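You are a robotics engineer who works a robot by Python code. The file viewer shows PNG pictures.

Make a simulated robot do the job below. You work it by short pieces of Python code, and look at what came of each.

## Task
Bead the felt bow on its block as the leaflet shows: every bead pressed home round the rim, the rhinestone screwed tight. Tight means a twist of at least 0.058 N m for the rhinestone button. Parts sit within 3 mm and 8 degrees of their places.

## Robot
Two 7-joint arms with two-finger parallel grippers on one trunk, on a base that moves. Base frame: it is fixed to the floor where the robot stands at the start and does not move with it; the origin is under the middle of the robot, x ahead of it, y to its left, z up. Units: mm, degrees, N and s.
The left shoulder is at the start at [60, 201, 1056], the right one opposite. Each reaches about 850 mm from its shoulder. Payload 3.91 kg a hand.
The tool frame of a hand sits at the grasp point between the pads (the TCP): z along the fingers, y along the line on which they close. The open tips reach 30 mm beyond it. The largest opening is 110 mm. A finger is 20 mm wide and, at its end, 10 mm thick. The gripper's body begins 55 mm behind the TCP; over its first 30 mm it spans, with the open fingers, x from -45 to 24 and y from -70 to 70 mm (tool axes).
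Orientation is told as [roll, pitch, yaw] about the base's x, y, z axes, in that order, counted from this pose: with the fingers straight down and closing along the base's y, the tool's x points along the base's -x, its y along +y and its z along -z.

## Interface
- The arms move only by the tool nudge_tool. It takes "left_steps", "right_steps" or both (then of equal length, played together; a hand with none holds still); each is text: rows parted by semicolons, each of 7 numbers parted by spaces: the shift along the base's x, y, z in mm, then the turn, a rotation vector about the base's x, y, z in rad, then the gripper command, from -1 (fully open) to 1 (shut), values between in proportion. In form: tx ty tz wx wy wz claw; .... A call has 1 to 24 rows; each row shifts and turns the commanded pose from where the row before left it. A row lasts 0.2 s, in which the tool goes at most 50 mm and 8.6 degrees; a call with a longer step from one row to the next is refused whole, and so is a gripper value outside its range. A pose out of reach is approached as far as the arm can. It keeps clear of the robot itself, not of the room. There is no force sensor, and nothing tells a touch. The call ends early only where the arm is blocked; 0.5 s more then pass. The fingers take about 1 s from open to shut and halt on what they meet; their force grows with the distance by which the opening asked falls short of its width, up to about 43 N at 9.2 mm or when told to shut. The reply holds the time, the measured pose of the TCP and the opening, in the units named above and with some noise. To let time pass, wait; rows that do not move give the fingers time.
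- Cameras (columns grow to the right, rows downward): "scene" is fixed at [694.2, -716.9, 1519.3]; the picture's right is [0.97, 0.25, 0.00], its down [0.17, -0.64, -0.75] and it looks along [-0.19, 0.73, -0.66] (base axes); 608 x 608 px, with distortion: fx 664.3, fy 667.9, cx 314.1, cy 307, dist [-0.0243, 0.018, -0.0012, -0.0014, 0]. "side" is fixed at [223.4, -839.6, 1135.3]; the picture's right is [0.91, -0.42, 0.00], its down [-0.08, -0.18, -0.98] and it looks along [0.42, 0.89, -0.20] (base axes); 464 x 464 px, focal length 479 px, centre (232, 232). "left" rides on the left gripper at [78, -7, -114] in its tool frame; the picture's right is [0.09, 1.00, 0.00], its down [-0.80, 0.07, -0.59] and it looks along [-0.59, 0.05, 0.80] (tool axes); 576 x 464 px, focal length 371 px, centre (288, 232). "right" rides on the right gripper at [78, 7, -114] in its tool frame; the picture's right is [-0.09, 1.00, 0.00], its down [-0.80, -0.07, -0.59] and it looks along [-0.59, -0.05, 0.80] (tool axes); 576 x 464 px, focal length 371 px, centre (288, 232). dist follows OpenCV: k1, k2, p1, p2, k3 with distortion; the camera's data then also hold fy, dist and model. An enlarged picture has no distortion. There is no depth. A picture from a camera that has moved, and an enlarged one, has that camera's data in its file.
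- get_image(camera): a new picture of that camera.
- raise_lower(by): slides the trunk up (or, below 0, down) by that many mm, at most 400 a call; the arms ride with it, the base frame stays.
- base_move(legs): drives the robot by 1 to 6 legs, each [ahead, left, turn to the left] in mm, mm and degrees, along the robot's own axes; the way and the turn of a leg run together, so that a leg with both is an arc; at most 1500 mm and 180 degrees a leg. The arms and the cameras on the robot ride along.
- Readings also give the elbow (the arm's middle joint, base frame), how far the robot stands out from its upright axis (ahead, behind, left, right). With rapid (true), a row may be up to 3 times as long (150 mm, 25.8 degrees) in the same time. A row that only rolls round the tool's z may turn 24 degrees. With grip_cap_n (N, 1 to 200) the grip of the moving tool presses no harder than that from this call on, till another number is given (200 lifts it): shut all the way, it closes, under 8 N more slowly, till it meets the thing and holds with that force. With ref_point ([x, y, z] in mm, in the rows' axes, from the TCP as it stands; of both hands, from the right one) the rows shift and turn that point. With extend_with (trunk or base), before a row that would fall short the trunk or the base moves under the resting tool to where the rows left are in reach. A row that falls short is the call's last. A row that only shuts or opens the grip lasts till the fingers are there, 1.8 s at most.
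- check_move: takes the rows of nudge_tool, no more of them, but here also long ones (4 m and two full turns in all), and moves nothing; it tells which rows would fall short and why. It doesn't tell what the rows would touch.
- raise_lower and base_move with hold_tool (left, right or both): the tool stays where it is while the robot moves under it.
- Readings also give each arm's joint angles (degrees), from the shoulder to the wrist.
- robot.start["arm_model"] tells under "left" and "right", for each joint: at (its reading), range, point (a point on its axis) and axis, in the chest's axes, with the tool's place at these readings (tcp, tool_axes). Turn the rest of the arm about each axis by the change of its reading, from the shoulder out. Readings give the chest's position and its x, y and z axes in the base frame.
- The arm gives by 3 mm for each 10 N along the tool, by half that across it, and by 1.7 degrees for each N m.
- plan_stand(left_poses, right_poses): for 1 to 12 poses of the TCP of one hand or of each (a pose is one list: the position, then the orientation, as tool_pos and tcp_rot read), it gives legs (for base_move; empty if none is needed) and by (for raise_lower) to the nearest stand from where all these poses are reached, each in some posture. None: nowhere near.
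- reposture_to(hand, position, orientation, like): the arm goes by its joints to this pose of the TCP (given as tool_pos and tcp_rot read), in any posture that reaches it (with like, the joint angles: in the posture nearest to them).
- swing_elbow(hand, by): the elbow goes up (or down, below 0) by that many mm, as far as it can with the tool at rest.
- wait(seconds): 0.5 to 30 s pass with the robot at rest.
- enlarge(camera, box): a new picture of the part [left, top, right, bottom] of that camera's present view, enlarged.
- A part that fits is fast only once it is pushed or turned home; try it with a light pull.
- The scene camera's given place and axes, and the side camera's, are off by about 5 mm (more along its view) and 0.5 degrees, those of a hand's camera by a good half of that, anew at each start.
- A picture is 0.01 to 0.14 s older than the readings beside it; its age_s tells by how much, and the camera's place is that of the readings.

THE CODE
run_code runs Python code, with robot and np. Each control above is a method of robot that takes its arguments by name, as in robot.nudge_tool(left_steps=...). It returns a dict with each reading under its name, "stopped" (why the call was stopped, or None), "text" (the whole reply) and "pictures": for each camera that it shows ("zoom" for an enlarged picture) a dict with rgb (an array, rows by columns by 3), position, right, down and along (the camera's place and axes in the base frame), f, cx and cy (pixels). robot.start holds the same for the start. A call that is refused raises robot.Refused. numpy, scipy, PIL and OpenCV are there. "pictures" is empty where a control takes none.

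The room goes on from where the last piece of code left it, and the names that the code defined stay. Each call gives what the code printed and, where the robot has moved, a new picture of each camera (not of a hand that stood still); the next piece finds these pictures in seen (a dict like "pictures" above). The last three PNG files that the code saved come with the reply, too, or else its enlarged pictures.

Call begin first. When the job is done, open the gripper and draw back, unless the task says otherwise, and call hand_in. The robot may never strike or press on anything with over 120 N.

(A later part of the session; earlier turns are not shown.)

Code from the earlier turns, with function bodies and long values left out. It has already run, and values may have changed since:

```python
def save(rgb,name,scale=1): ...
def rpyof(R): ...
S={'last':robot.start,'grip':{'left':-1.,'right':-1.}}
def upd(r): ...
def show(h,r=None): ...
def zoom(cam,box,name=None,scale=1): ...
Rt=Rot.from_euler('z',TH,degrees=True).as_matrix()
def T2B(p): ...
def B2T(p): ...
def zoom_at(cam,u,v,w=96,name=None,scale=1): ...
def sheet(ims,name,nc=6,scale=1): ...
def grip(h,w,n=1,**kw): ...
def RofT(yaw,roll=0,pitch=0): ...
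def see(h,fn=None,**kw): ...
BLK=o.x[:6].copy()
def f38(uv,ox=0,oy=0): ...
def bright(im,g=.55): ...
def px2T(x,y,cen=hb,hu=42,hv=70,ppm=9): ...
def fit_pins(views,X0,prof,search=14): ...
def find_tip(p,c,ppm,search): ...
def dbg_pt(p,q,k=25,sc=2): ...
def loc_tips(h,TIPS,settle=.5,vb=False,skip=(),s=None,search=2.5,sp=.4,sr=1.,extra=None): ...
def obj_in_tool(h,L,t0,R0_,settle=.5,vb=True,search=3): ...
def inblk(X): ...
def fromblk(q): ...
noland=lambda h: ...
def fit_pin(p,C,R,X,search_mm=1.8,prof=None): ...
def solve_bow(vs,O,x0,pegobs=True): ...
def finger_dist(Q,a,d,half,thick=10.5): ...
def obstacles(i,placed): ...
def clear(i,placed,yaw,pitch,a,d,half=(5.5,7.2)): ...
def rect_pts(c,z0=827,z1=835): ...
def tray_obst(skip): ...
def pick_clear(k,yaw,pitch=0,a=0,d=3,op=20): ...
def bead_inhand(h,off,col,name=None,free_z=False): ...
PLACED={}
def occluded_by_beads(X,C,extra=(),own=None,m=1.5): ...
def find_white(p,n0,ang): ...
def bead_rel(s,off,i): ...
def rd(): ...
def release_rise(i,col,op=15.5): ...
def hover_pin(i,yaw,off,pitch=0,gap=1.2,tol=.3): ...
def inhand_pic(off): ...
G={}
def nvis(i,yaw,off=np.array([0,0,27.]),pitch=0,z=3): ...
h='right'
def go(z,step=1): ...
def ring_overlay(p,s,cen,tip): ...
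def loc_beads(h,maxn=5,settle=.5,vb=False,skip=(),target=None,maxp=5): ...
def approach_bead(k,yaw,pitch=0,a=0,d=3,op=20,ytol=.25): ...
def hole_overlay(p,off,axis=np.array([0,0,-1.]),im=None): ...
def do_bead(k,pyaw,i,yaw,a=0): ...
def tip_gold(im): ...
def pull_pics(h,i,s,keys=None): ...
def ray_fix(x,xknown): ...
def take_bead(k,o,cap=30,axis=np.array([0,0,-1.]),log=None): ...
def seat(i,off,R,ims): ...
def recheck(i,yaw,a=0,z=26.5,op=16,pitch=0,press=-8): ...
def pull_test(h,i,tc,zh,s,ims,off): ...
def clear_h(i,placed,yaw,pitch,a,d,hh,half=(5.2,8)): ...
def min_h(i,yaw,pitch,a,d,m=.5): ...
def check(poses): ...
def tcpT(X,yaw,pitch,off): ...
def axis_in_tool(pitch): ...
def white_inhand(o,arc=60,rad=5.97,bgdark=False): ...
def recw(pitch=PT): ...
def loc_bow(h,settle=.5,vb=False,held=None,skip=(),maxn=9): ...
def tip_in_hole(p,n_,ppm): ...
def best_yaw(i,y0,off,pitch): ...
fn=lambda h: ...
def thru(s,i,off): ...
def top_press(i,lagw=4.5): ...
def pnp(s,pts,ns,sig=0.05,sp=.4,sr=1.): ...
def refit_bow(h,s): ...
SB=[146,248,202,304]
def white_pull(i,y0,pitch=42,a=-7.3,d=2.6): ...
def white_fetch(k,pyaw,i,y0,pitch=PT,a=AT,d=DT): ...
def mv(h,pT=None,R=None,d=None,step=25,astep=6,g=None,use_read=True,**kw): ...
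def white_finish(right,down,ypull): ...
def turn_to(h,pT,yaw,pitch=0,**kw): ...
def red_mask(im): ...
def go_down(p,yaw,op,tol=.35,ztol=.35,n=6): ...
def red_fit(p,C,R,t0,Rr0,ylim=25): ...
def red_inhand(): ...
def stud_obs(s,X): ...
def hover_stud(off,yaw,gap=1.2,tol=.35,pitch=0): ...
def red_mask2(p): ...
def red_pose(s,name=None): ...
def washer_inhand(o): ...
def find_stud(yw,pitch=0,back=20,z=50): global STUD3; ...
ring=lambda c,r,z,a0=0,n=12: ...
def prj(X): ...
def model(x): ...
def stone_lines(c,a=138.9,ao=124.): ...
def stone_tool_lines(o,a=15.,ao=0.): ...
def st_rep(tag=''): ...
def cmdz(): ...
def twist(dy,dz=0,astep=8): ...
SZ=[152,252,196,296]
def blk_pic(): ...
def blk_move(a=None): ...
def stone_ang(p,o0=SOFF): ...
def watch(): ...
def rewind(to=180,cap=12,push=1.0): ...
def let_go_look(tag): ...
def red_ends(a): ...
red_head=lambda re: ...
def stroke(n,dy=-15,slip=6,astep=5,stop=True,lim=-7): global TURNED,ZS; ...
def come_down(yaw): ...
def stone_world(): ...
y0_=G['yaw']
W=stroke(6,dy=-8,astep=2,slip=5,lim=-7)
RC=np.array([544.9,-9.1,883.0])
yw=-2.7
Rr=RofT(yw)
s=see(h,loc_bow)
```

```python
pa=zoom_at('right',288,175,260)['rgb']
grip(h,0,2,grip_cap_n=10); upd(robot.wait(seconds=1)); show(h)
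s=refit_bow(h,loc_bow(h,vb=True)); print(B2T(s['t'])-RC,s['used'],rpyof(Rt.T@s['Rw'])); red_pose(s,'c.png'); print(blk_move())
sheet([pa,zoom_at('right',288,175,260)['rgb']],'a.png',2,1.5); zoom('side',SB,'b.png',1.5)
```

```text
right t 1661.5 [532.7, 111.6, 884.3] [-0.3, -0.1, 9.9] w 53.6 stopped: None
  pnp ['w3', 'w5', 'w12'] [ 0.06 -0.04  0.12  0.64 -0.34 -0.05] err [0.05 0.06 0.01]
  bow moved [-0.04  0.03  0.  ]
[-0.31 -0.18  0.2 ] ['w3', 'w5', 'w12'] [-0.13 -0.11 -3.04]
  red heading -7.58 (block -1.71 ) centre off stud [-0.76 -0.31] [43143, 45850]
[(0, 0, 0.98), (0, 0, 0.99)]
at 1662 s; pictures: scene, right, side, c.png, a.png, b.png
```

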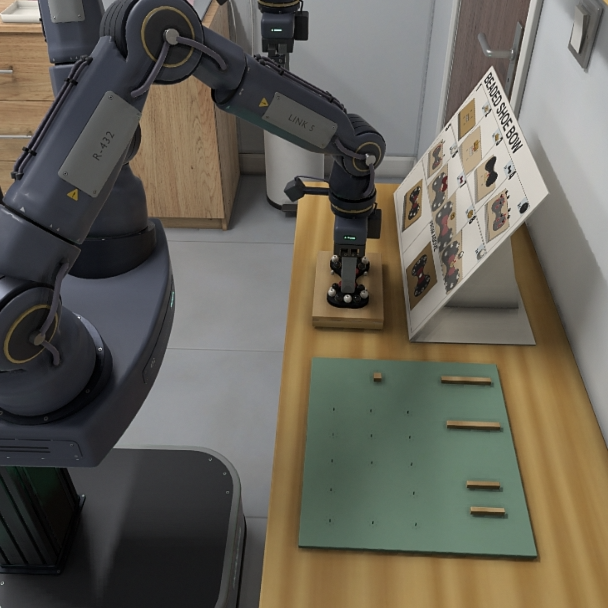

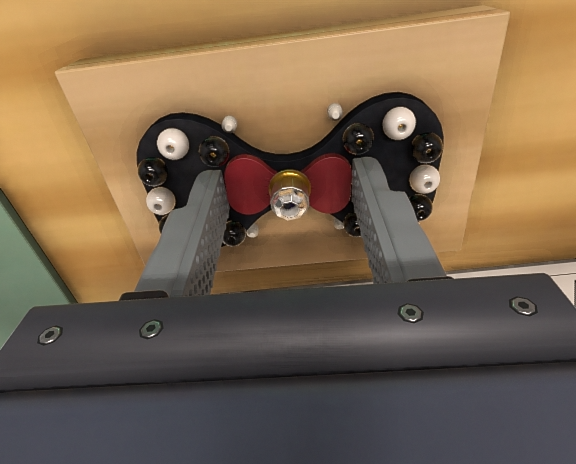

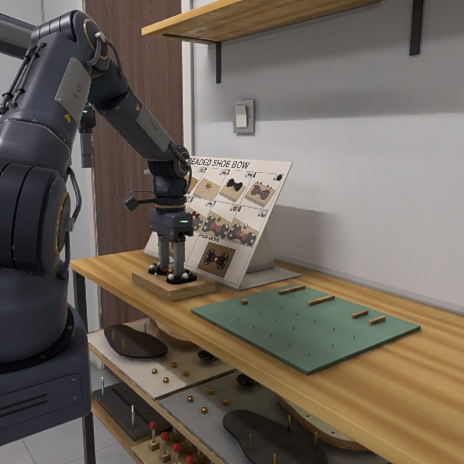

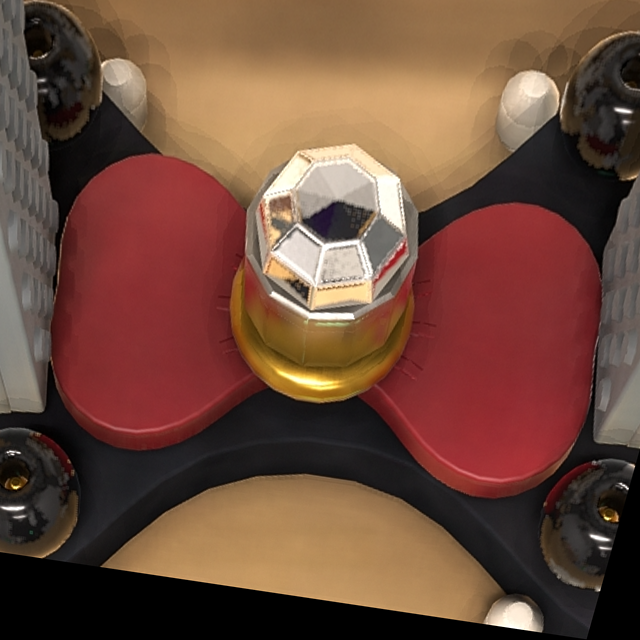

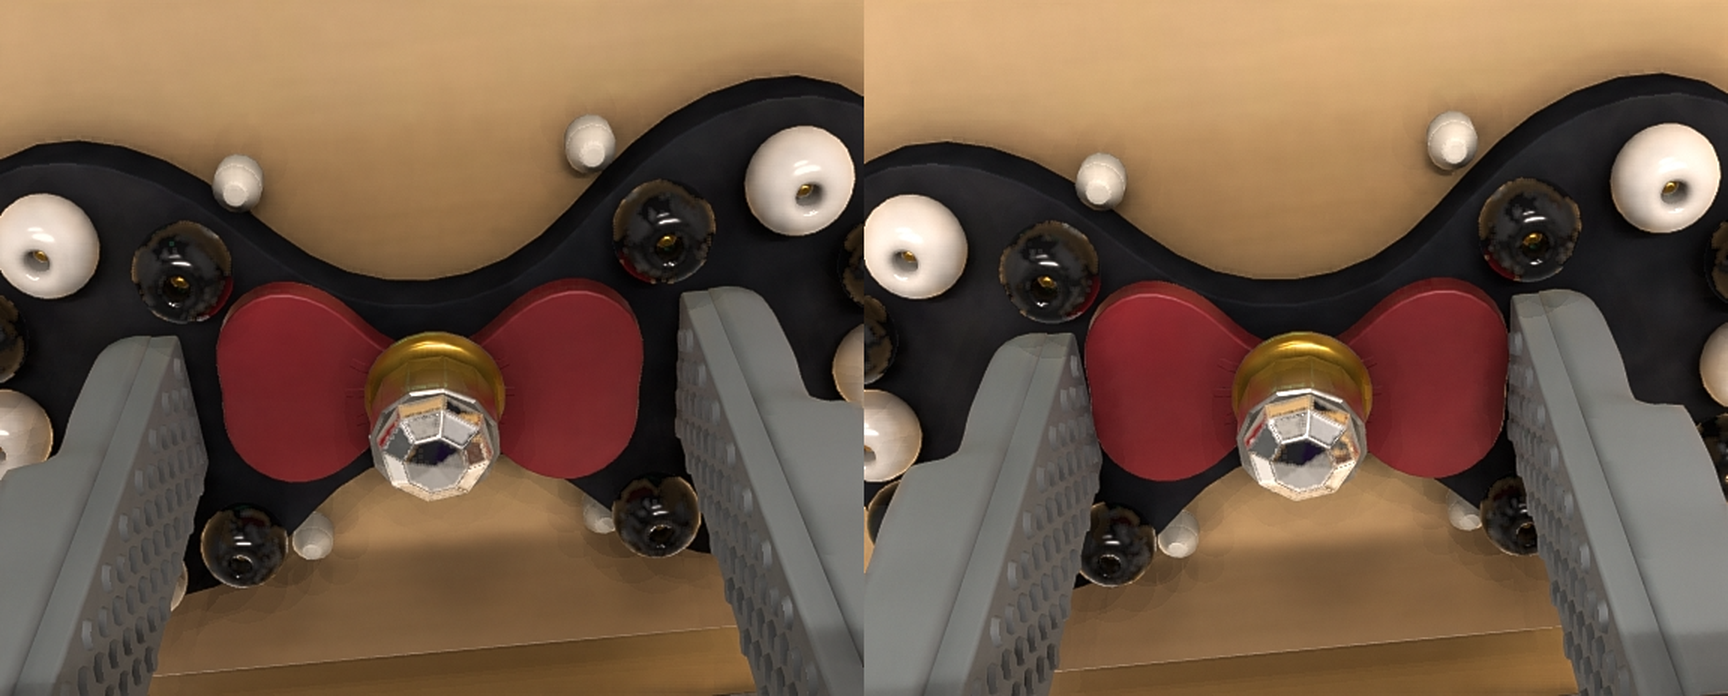

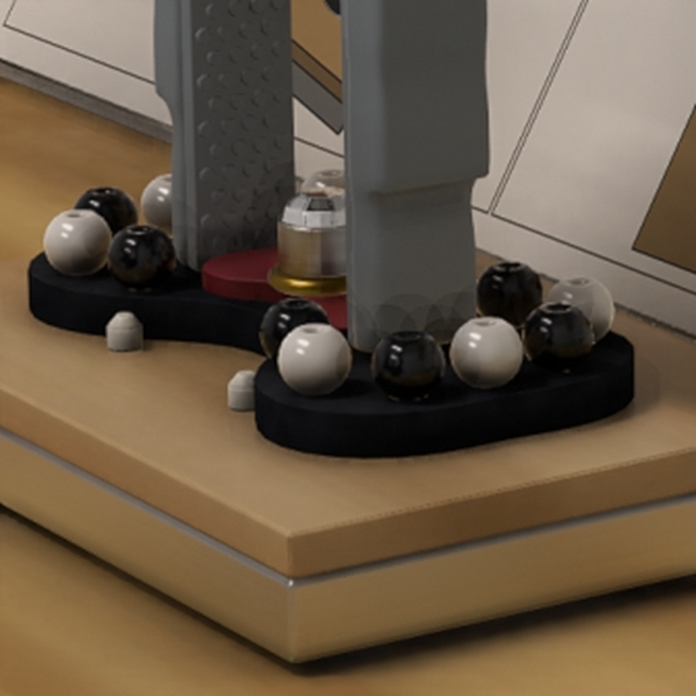

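```python
ims=[]
def black_head():
    a,b=B2T(PLACED[3][1]),B2T(PLACED[10][1]); return np.degrees(np.arctan2(-(a-b)[0],(a-b)[1]))
for dy in (3,2.8):
    twist(dy,0,astep=1.5)
    s=refit_bow(h,loc_bow(h,vb=True)); print(G['yaw'],B2T(s['t'])-RC,s['used'],rpyof(Rt.T@s['Rw']),'read',S['last']['right_tcp_rot'][2]-12.9,S['last']['right_width']); red_pose(s,'c.png'); print('black',black_head(),blk_move())
    ims.append(zoom_at('right',288,175,260)['rgb'])
sheet(ims,'a.png',2,1.5); zoom('side',SB,'b.png',1.5)
```

```text
pnp ['w5', 'w12'] [ -0.31   4.15  -0.6    0.49   0.28 -47.65] err [0.01 0.01]
0.2999999999999998 [-0.23 -0.21  0.16] ['w5', 'w12'] [-0.13  0.03 -2.94] read -0.20000000000000107 53.6
  red heading -7.46 (block -1.71 ) centre off stud [-0.77 -0.32] [43013, 45657]
black -3.0207579204774473 [(0, 0, 0.98), (0, 0, 0.99)]
  pnp ['w5', 'w10', 'w12'] [ -0.46   4.13  -0.17   0.13  -0.07 -49.27] err [0.01 0.04 0.05]
  bow moved [-0.07 -0.14  2.83]
3.0999999999999996 [-0.6  -0.44  0.14] ['w5', 'w10', 'w12'] [-0.13  0.09  2.19] read 2.0999999999999996 53.6
  red heading -4.12 (block -1.71 ) centre off stud [-0.82 -0.45] [42760, 45862]
black -0.18860829263521417 [(0, 0, 0.98), (0, 0, 0.99)]
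at 1664 s; pictures: scene, right, side, c.png, a.png, b.png
```

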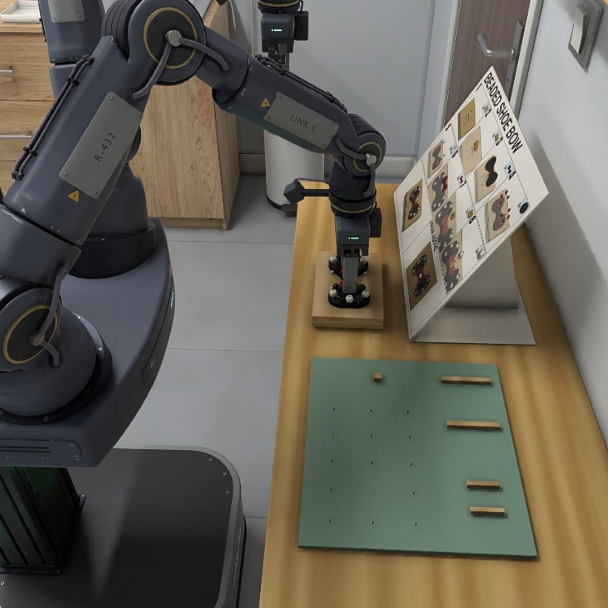

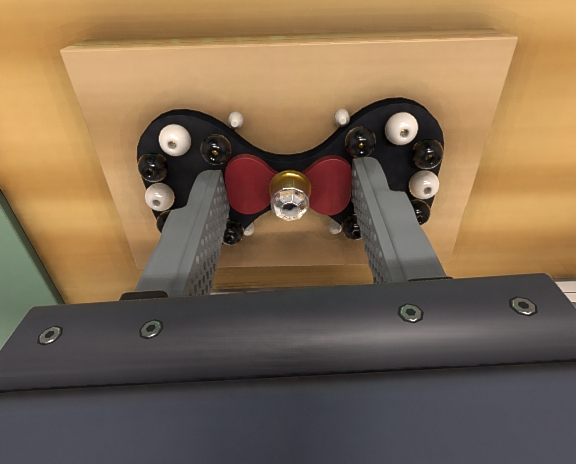

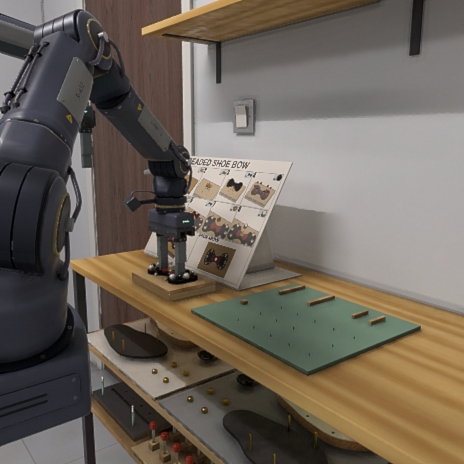

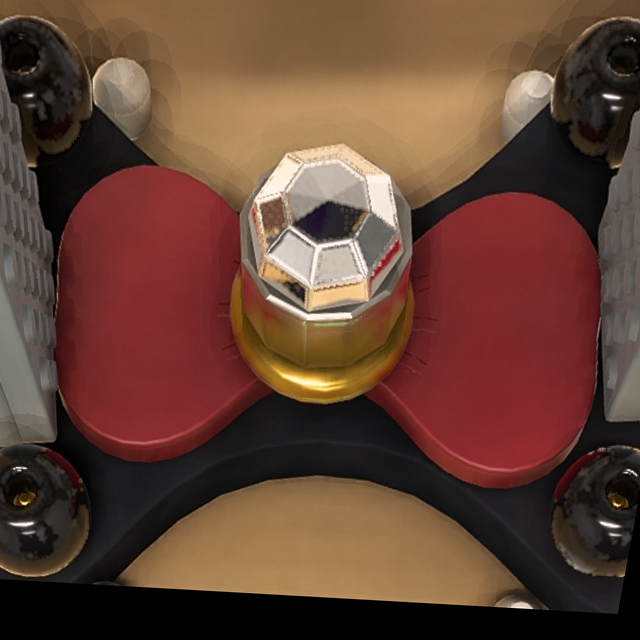

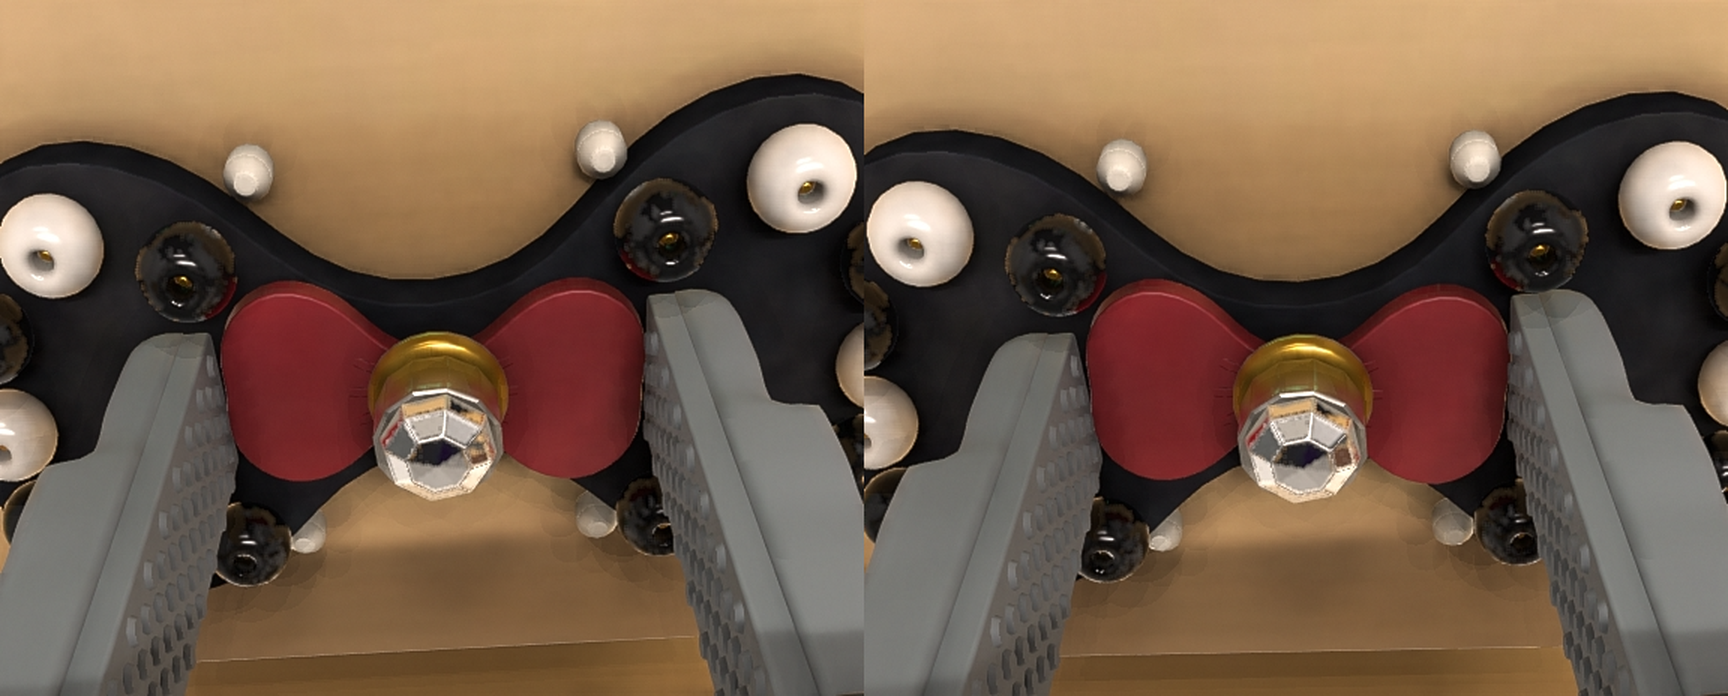

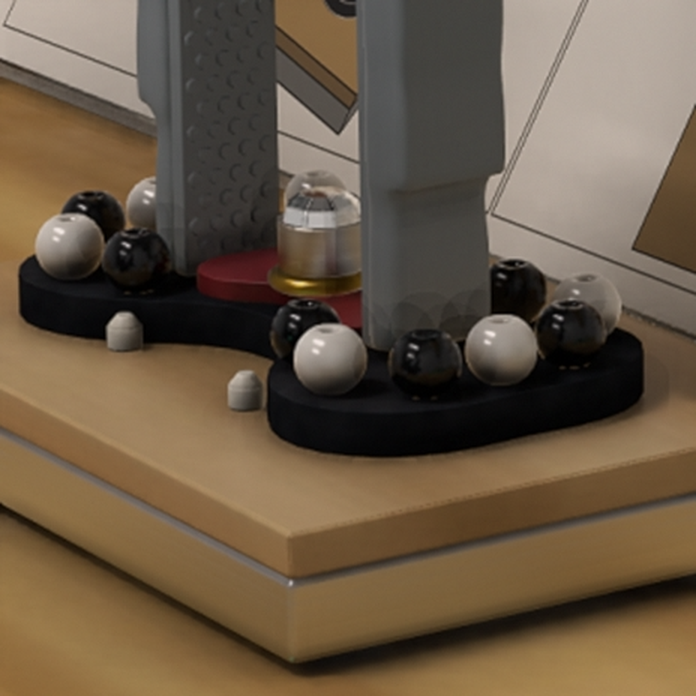

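```python
def meas(tag):
    s=refit_bow(h,loc_bow(h)); y=rpyof(Rt.T@s['Rw'])[2]; r=red_pose(s,'c.png'); b=black_head()
    print(tag,'cmd %.1f hand %.2f read %.1f red %.2f black %.2f  red-black %.2f red-hand %.2f'%(G['yaw'],y,S['last']['right_tcp_rot'][2]-12.9,r,b,r-b,r-y),s['used'],blk_move(),S['last']['right_width'],S['last']['time']); return s
upd(robot.wait(seconds=3)); meas('waited')
grip(h,0,2,grip_cap_n=16); meas('16N')
twist(1.5,0,astep=1); meas('+1.5')
upd(robot.wait(seconds=3)); meas('waited')
zoom_at('right',288,175,260,'a.png',1.5); zoom('side',SB,'b.png',1.5)
```

```text
red heading -3.68 (block -1.71 ) centre off stud [-0.84 -0.45] [42828, 45911]
waited cmd 3.1 hand 2.70 read 2.6 red -3.68 black -0.19  red-black -3.49 red-hand -6.38 ['w5', 'w12'] [(0, 0, 0.99), (0, 0, 0.99)] 53.6 1668.0
  red heading -3.42 (block -1.71 ) centre off stud [-0.82 -0.46] [42712, 45723]
16N cmd 3.1 hand 2.94 read 2.8 red -3.42 black -0.19  red-black -3.23 red-hand -6.36 ['w5', 'w12'] [(0, 0, 0.99), (0, 0, 0.99)] 53.9 1669.8
  bow moved [-0.   -0.41  0.06]
  red heading -2.8 (block -1.71 ) centre off stud [-0.95 -0.74] [42192, 46717]
+1.5 cmd 4.6 hand 3.95 read 4.0 red -2.80 black -0.13  red-black -2.67 red-hand -6.74 ['w5', 'w10', 'w12'] [(0, 0, 0.99), (0, 0, 0.99)] 53.4 1670.9
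  bow moved [ 0.05 -0.09 -0.17]
  red heading -2.38 (block -1.71 ) centre off stud [-0.9  -0.81] [42079, 46930]
waited cmd 4.6 hand 4.39 read 4.4 red -2.38 black -0.30  red-black -2.08 red-hand -6.77 ['w5', 'w10', 'w12'] [(0, 0, 0.99), (0, 0, 0.99)] 53.4 1674.4
at 1674 s; pictures: scene, side, c.png, a.png, b.png
```

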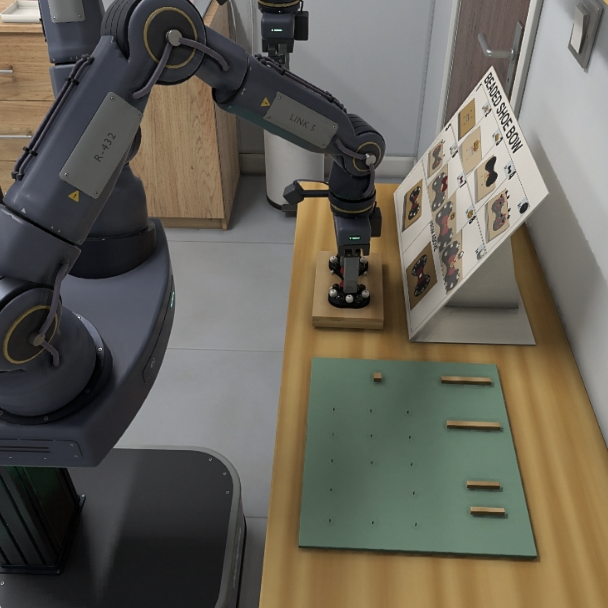

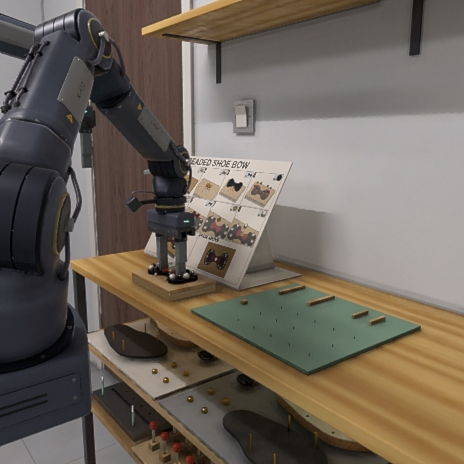

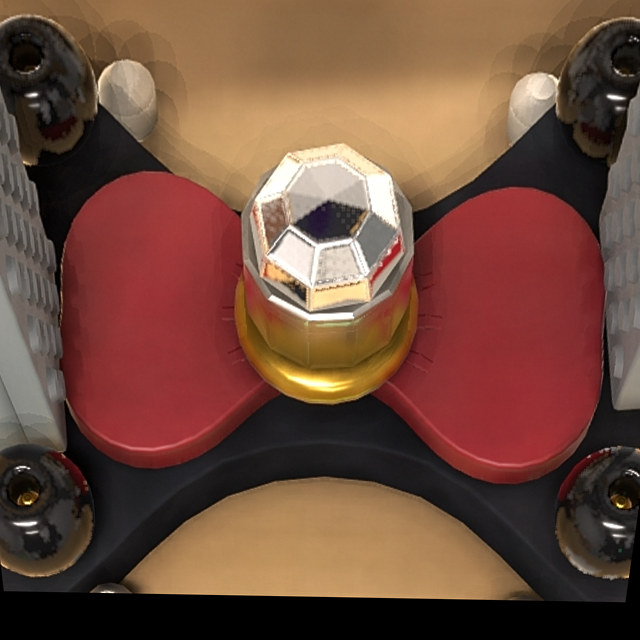

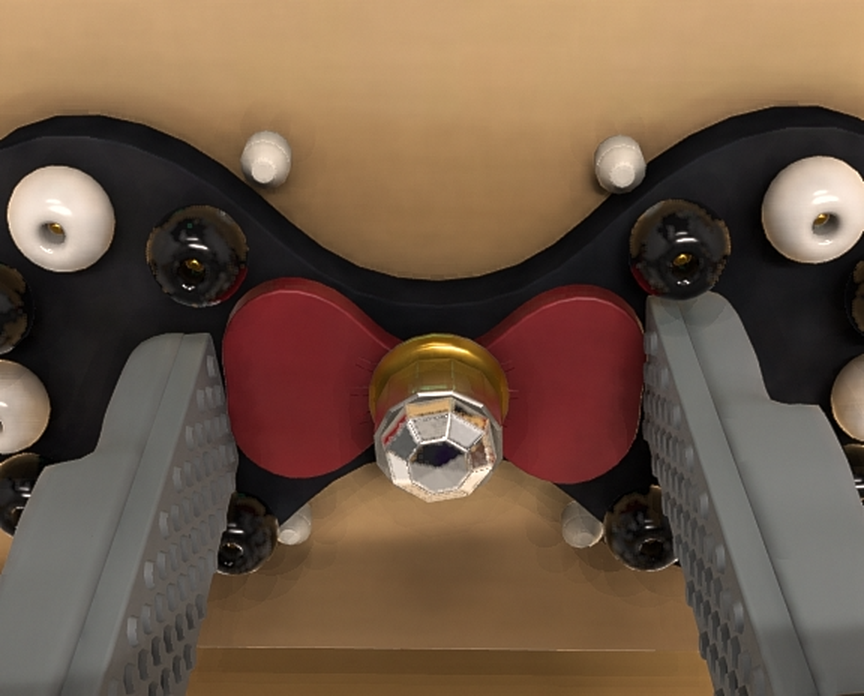

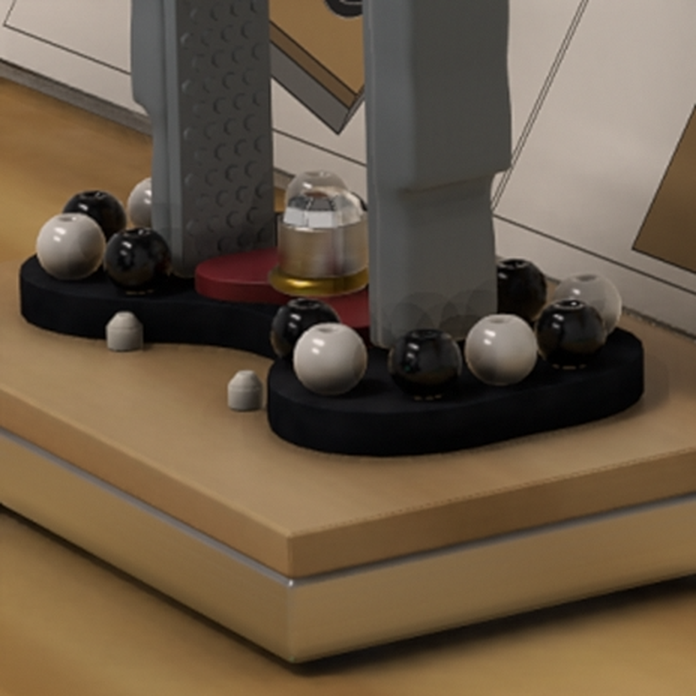

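```python
grip(h,61,2); upd(robot.wait(seconds=.6))
mv(h,RC+[.2,-.2,0],RofT(-1.0),astep=2,use_read=False); G['yaw']=-1.0; meas('open')
grip(h,0,2,grip_cap_n=18); upd(robot.wait(seconds=.6)); meas('shut')
for i in range(4):
    twist(1.1,0,astep=1.1); upd(robot.wait(seconds=4)); s=meas(i)
zoom_at('right',288,175,260,'a.png',1.5); zoom('side',SB,'b.png',1.5)
```

```text
red heading -2.37 (block -1.71 ) centre off stud [-1.07 -0.81] [42130, 46841]
open cmd -1.0 hand -1.23 read -1.3 red -2.37 black -0.30  red-black -2.07 red-hand -1.15 ['w5', 'w12'] [(0, 0, 0.99), (0, 0, 0.99)] 60.5 1677.2
  bow moved [ 0.04  1.15 -0.22]
  red heading -2.61 (block -1.71 ) centre off stud [-0.64 -0.06] [44025, 44879]
shut cmd -1.0 hand -1.31 read -1.3 red -2.61 black -0.52  red-black -2.09 red-hand -1.30 ['w3', 'w5', 'w12'] [(0, 0, 0.99), (0, 0, 0.99)] 53.4 1679.5
  bow moved [0.3  0.02 0.26]
  red heading -1.4 (block -1.71 ) centre off stud [-0.3  -0.11] [44117, 45032]
0 cmd 0.1 hand -0.09 read -0.1 red -1.40 black -0.26  red-black -1.14 red-hand -1.31 ['w3', 'w5', 'w12'] [(0, 0, 0.99), (0, 0, 0.99)] 53.4 1684.7
  red heading -0.37 (block -1.71 ) centre off stud [-0.25 -0.09] [44068, 44790]
1 cmd 1.2 hand 1.01 read 1.1 red -0.37 black -0.26  red-black -0.12 red-hand -1.38 ['w5', 'w12'] [(0, 0, 0.99), (0, 0, 0.99)] 53.4 1689.8
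  red heading 0.67 (block -1.71 ) centre off stud [-0.26 -0.11] [44092, 44706]
2 cmd 2.3 hand 2.08 read 2.1 red 0.67 black -0.26  red-black 0.92 red-hand -1.41 ['w5', 'w12'] [(0, 0, 0.99), (0, 0, 0.99)] 53.4 1694.7
  red heading 1.65 (block -1.71 ) centre off stud [-0.24 -0.1 ] [44265, 44883]
3 cmd 3.4 hand 3.05 read 3.0 red 1.65 black -0.26  red-black 1.91 red-hand -1.40 ['w5', 'w12'] [(0, 0, 0.99), (0, 0, 0.99)] 53.4 1699.7
at 1700 s; pictures: scene, side, c.png, a.png, b.png
```

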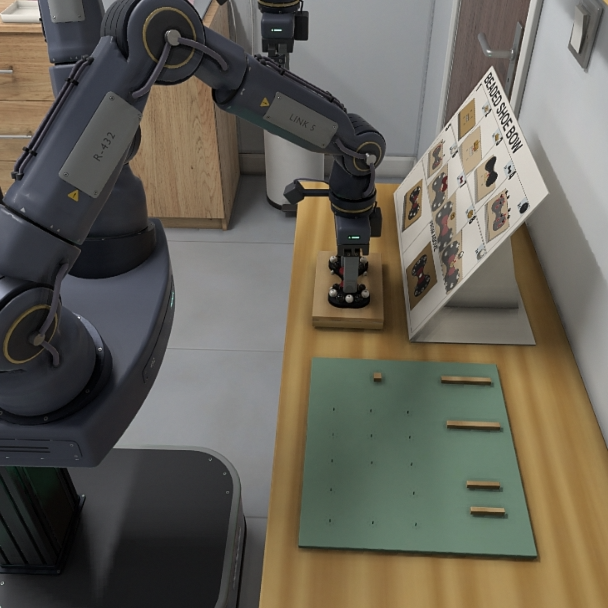

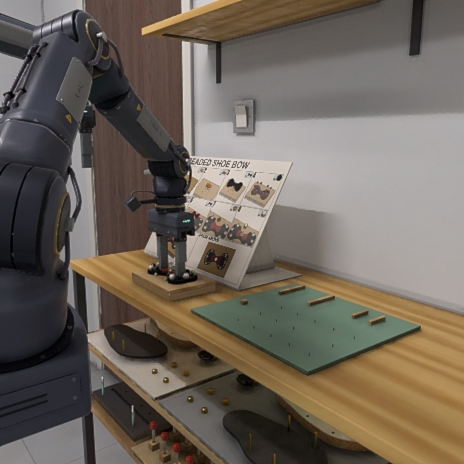

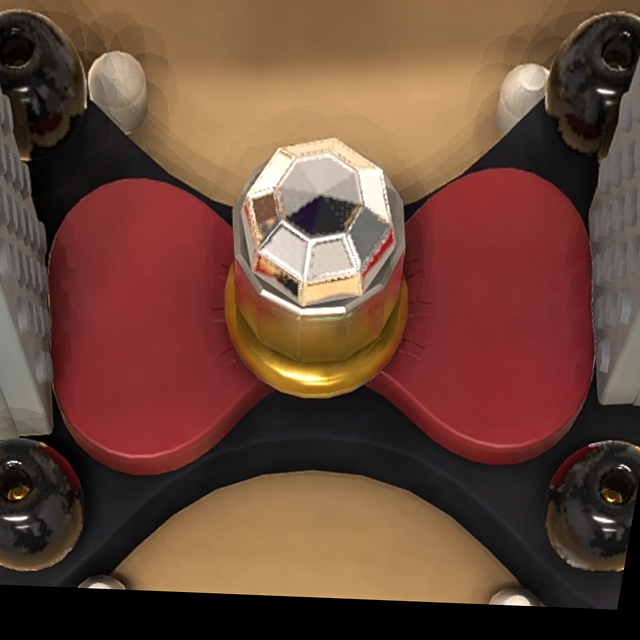

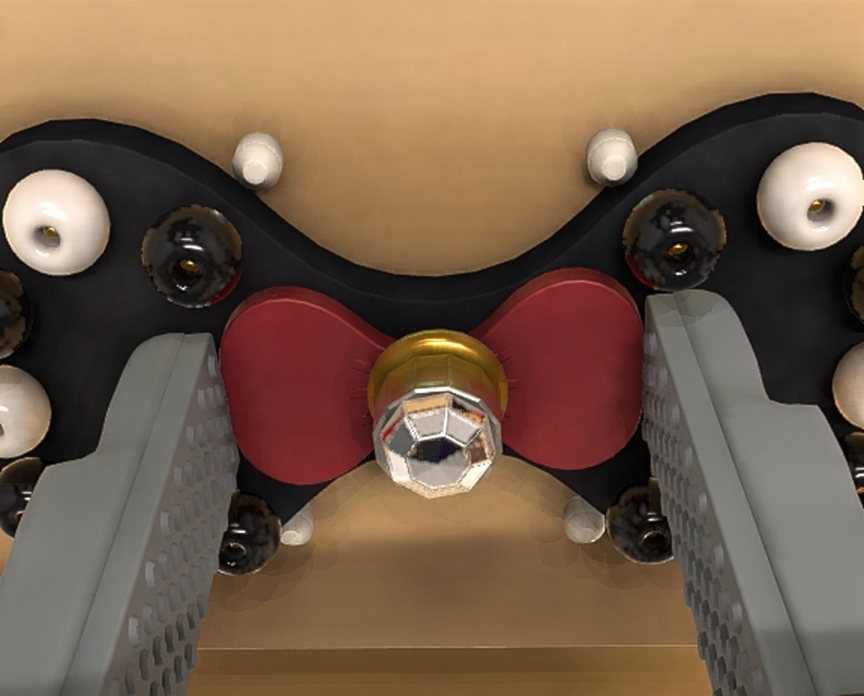

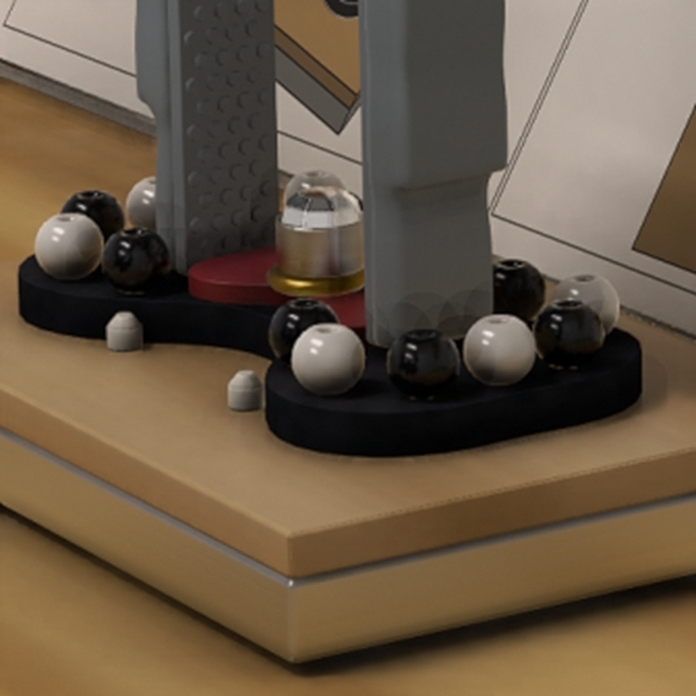

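```python
grip(h,61,2); upd(robot.wait(seconds=.6)); mv(h,RC+[.2,-.2,0],RofT(0),astep=2,use_read=False); G['yaw']=0
mv(h,d=(0,0,15),step=4); mv(h,d=(0,0,25),step=10); s=see(h,lambda h: refit_bow(h,loc_bow(h,vb=True))); red_pose(s); print(black_head())
STUD3=T2B([545.05,-8.7,864.09]); ZS=-6.0
come_down(154); rewind(154,cap=26,push=.8)
W=stroke(8,dy=-15,astep=5,slip=9,lim=-8)
print([float(round((y-w['ang'])%45,1)) for y,w in zip(154-15*np.arange(len(W)),W)])
```

```text
pnp ['w3', 'w5', 'k6', 'w12'] [ 0.81  0.03 -0.07  0.02 -0.27  2.87] err [0.02 0.01 0.07 0.  ]
  bow moved [-0.51 -0.14 -0.17]
  red heading 1.4 (block -1.71 ) centre off stud [-0.83 -0.1 ] [43758, 44508]
-0.4219961893932544
[-0.3  -0.27  4.15]
open stone bottom rel tip [-0.36 -0.23 -6.18] cmd [-0.  0. -6.] lag -0.18 yaw 154.0 w 22.7 6 0.17
  grip (25.786357879638672, np.float64(-13.5), array([ 5., 12.]))
open stone bottom rel tip [ 0.67 -0.19 -5.79] cmd [-0.  0. -6.] lag 0.21 yaw 154.6 w 22.8 5 0.15
open stone bottom rel tip [ 0.32 -0.24 -5.88] cmd [-0.  0. -6.] lag 0.12 yaw 154.1 w 22.8 6 0.17
  grip (24.8275203704834, np.float64(-14.0), array([5., 4.]))
154 stone bottom rel tip [ 0.16  0.2  -6.09] cmd [-0.   0.  -6.8] lag 0.71 yaw 154.2 w 14.9 6 0.16
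     in-hand angle -14.0 [5. 4.] red ends (97.6, 321.0) block [(0, 0, 0.98), (0, 0, 0.99)] turned 1535
139 stone bottom rel tip [ 0.08  0.26 -6.12] cmd [-0.    0.   -6.83] lag 0.71 yaw 141.4 w 14.9 5 0.23
     in-hand angle -16.5 [3. 2.] red ends (100.9, 319.1) block [(0, 0, 0.99), (0, 0, 0.99)] turned 1550
     red heading -1.2
124 stone bottom rel tip [ 0.12  0.27 -6.14] cmd [-0.    0.   -6.86] lag 0.72 yaw 126.3 w 14.9 3 0.02
     in-hand angle -18.0 [-4.  1.] red ends (100.9, 319.1) block [(0, 0, 0.99), (0, 0, 0.99)] turned 1565
     red heading -1.2
109 stone bottom rel tip [ 0.18  0.28 -6.19] cmd [-0.    0.   -6.89] lag 0.70 yaw 111.2 w 15.0 3 0.04
     in-hand angle -17.0 [1. 4.] red ends (101.0, 318.1) block [(0, 0, 0.99), (0, 0, 0.99)] turned 1580
     red heading -1.6
94 stone bottom rel tip [ 0.2   0.23 -6.23] cmd [-0.    0.   -6.92] lag 0.68 yaw 96.4 w 15.0 3 0.02
     in-hand angle -15.0 [-1.  4.] red ends (101.1, 317.9) block [(0, 0, 0.99), (0, 0, 0.98)] turned 1595
     red heading -1.8
79 stone bottom rel tip [ 0.1  -0.17 -6.2 ] cmd [-0.    0.   -6.95] lag 0.75 yaw 81.5 w 15.0 4 0.09
     in-hand angle 21.5 [ 2. 10.] red ends (101.2, 317.0) block [(0, 0, 0.99), (0, 0, 0.98)] turned 1610
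     red heading -2.2
SLIP
turned 1610
[33.0, 20.5, 7.0, 36.0, 19.0, 12.5]
at 1731 s; pictures: scene, right, side, a.png, b.png
```

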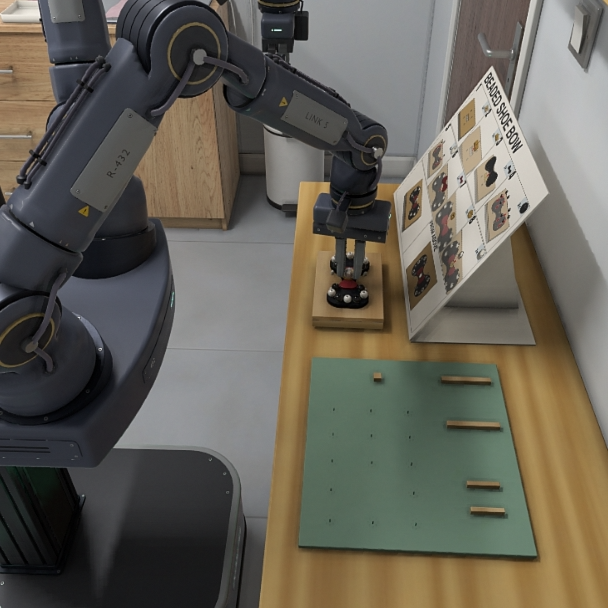

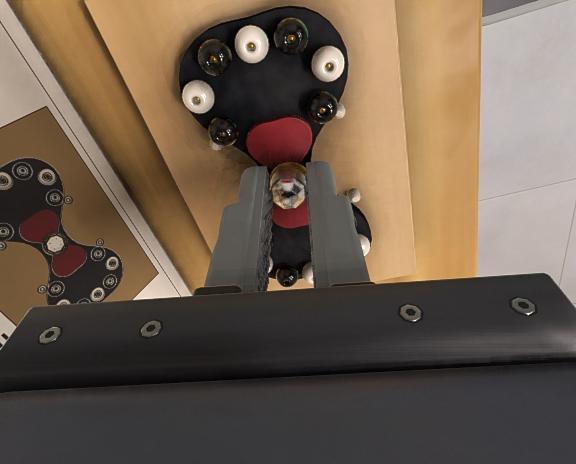

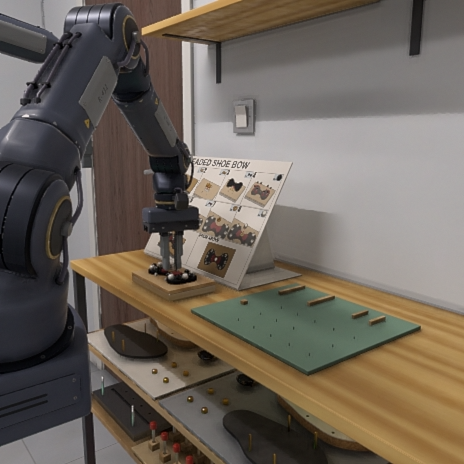

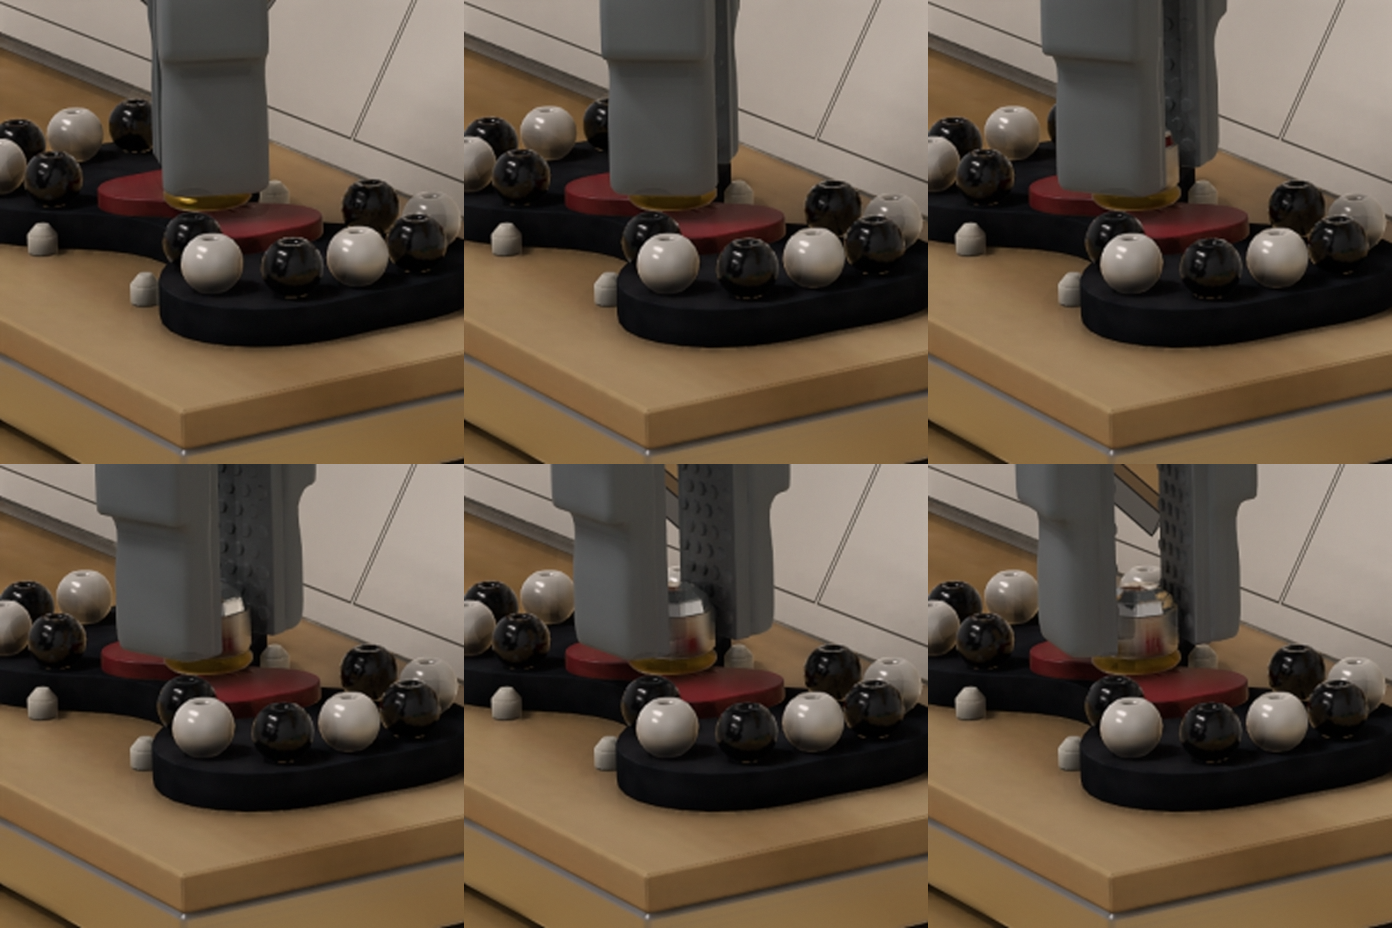

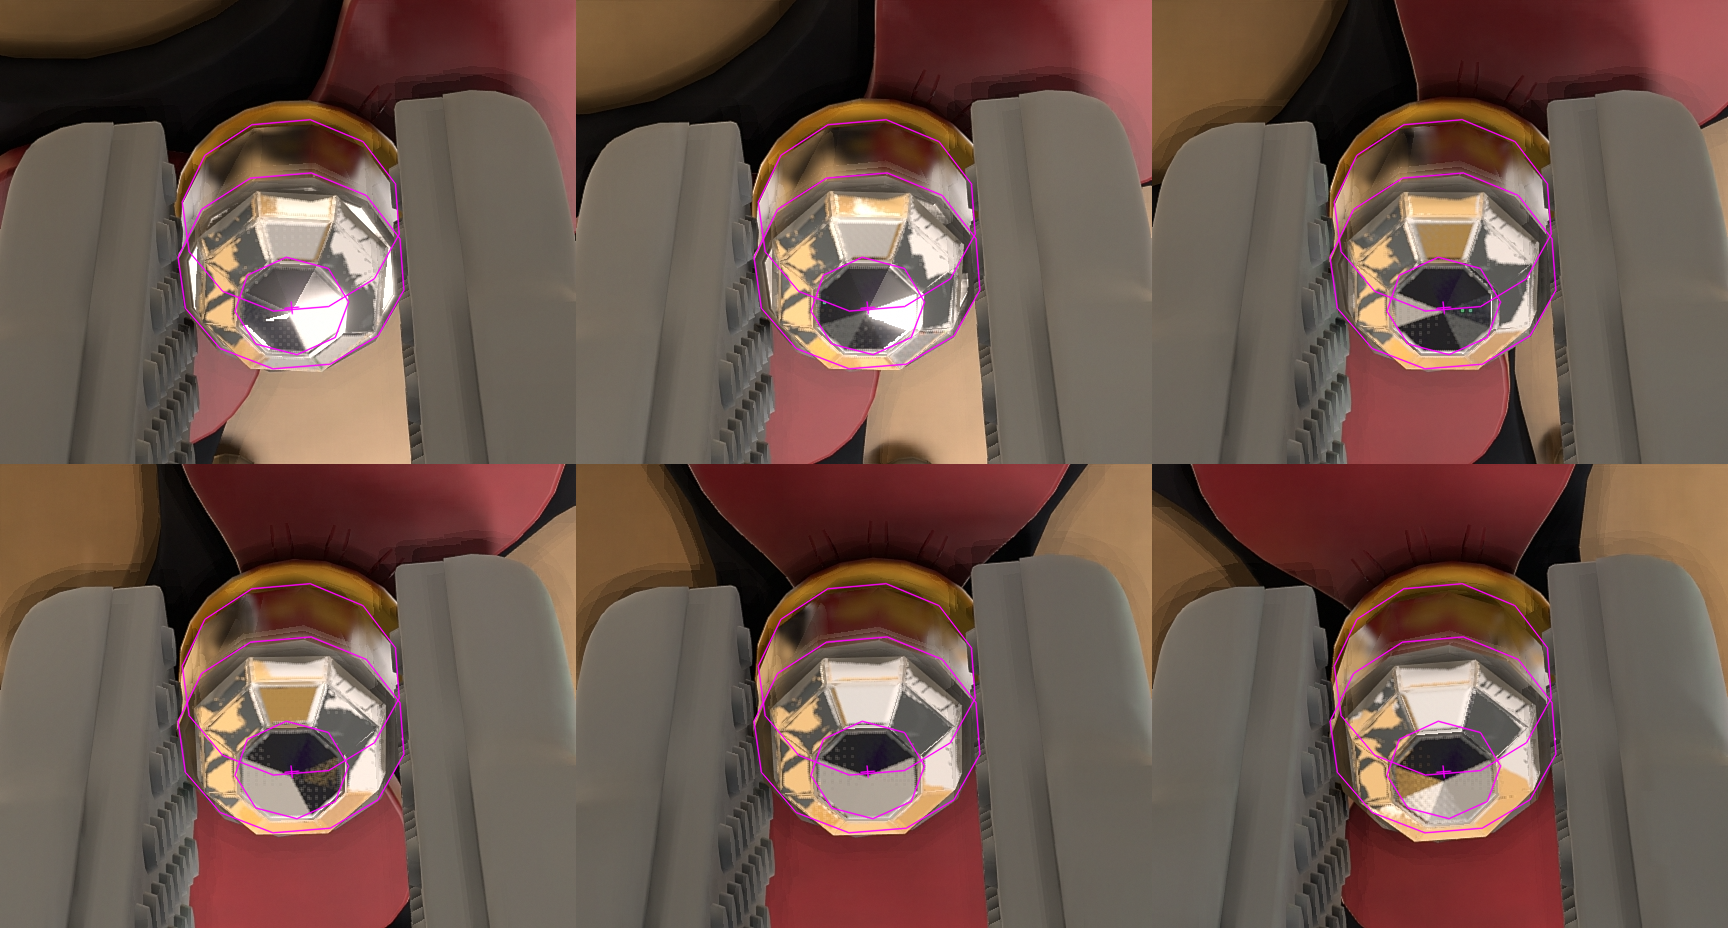

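```python
ZS=-6.2
twist(1.0,0,astep=1)
s=let_go_look('a'); s=see(h,lambda h: refit_bow(h,loc_bow(h,vb=True))); red_pose(s,'a.png'); print('black',black_head(),blk_move())
w=np.array([B2T(PLACED[i][1]) for i in (1,3,5,8,10,12)]); print('black bow centre',w.mean(0),'block',BLK)
zoom_at('right',288,116,300,'b.png',2); zoom('side',SB,'c.png',2)
```

```text
pnp ['w3', 'k4', 'w5', 'k6', 'w8', 'w10', 'w12', 'k13'] [ 0.52 -2.34 -0.9  -0.56 -0.27 39.02] err [0.01 0.13 0.02 0.16 0.03 0.02 0.02 0.1 ]
  bow moved [-0.17  0.07 -2.24]
  red heading -1.76 (block -1.71 ) centre off stud [-0.87 -0.06] [42501, 43333]
[[572.28  34.39 856.61]
 [547.65  48.29 856.61]
 [521.83  36.74 856.61]
 [568.21 -53.24 856.61]
 [542.39 -64.79 856.61]
 [517.76 -50.89 856.61]]
  pnp ['w3', 'k4', 'w5', 'k6', 'w10', 'w12', 'k13'] [ 0.15 -0.08 -0.89 -0.17 -0.1   0.23] err [0.01 0.06 0.01 0.16 0.02 0.03 0.11]
  bow moved [-0.1   0.05 -0.01]
  red heading -1.77 (block -1.71 ) centre off stud [-1.01  0.  ] [42798, 43417]
black -2.676606178790217 [(0, 0, 0.99), (0, 0, 0.99)]
black bow centre [544.94  -8.18 856.61] block [545.12  -8.06 843.41  -1.71  27.42  21.67]
at 1740 s; pictures: scene, right, side, a.png, b.png, c.png
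```

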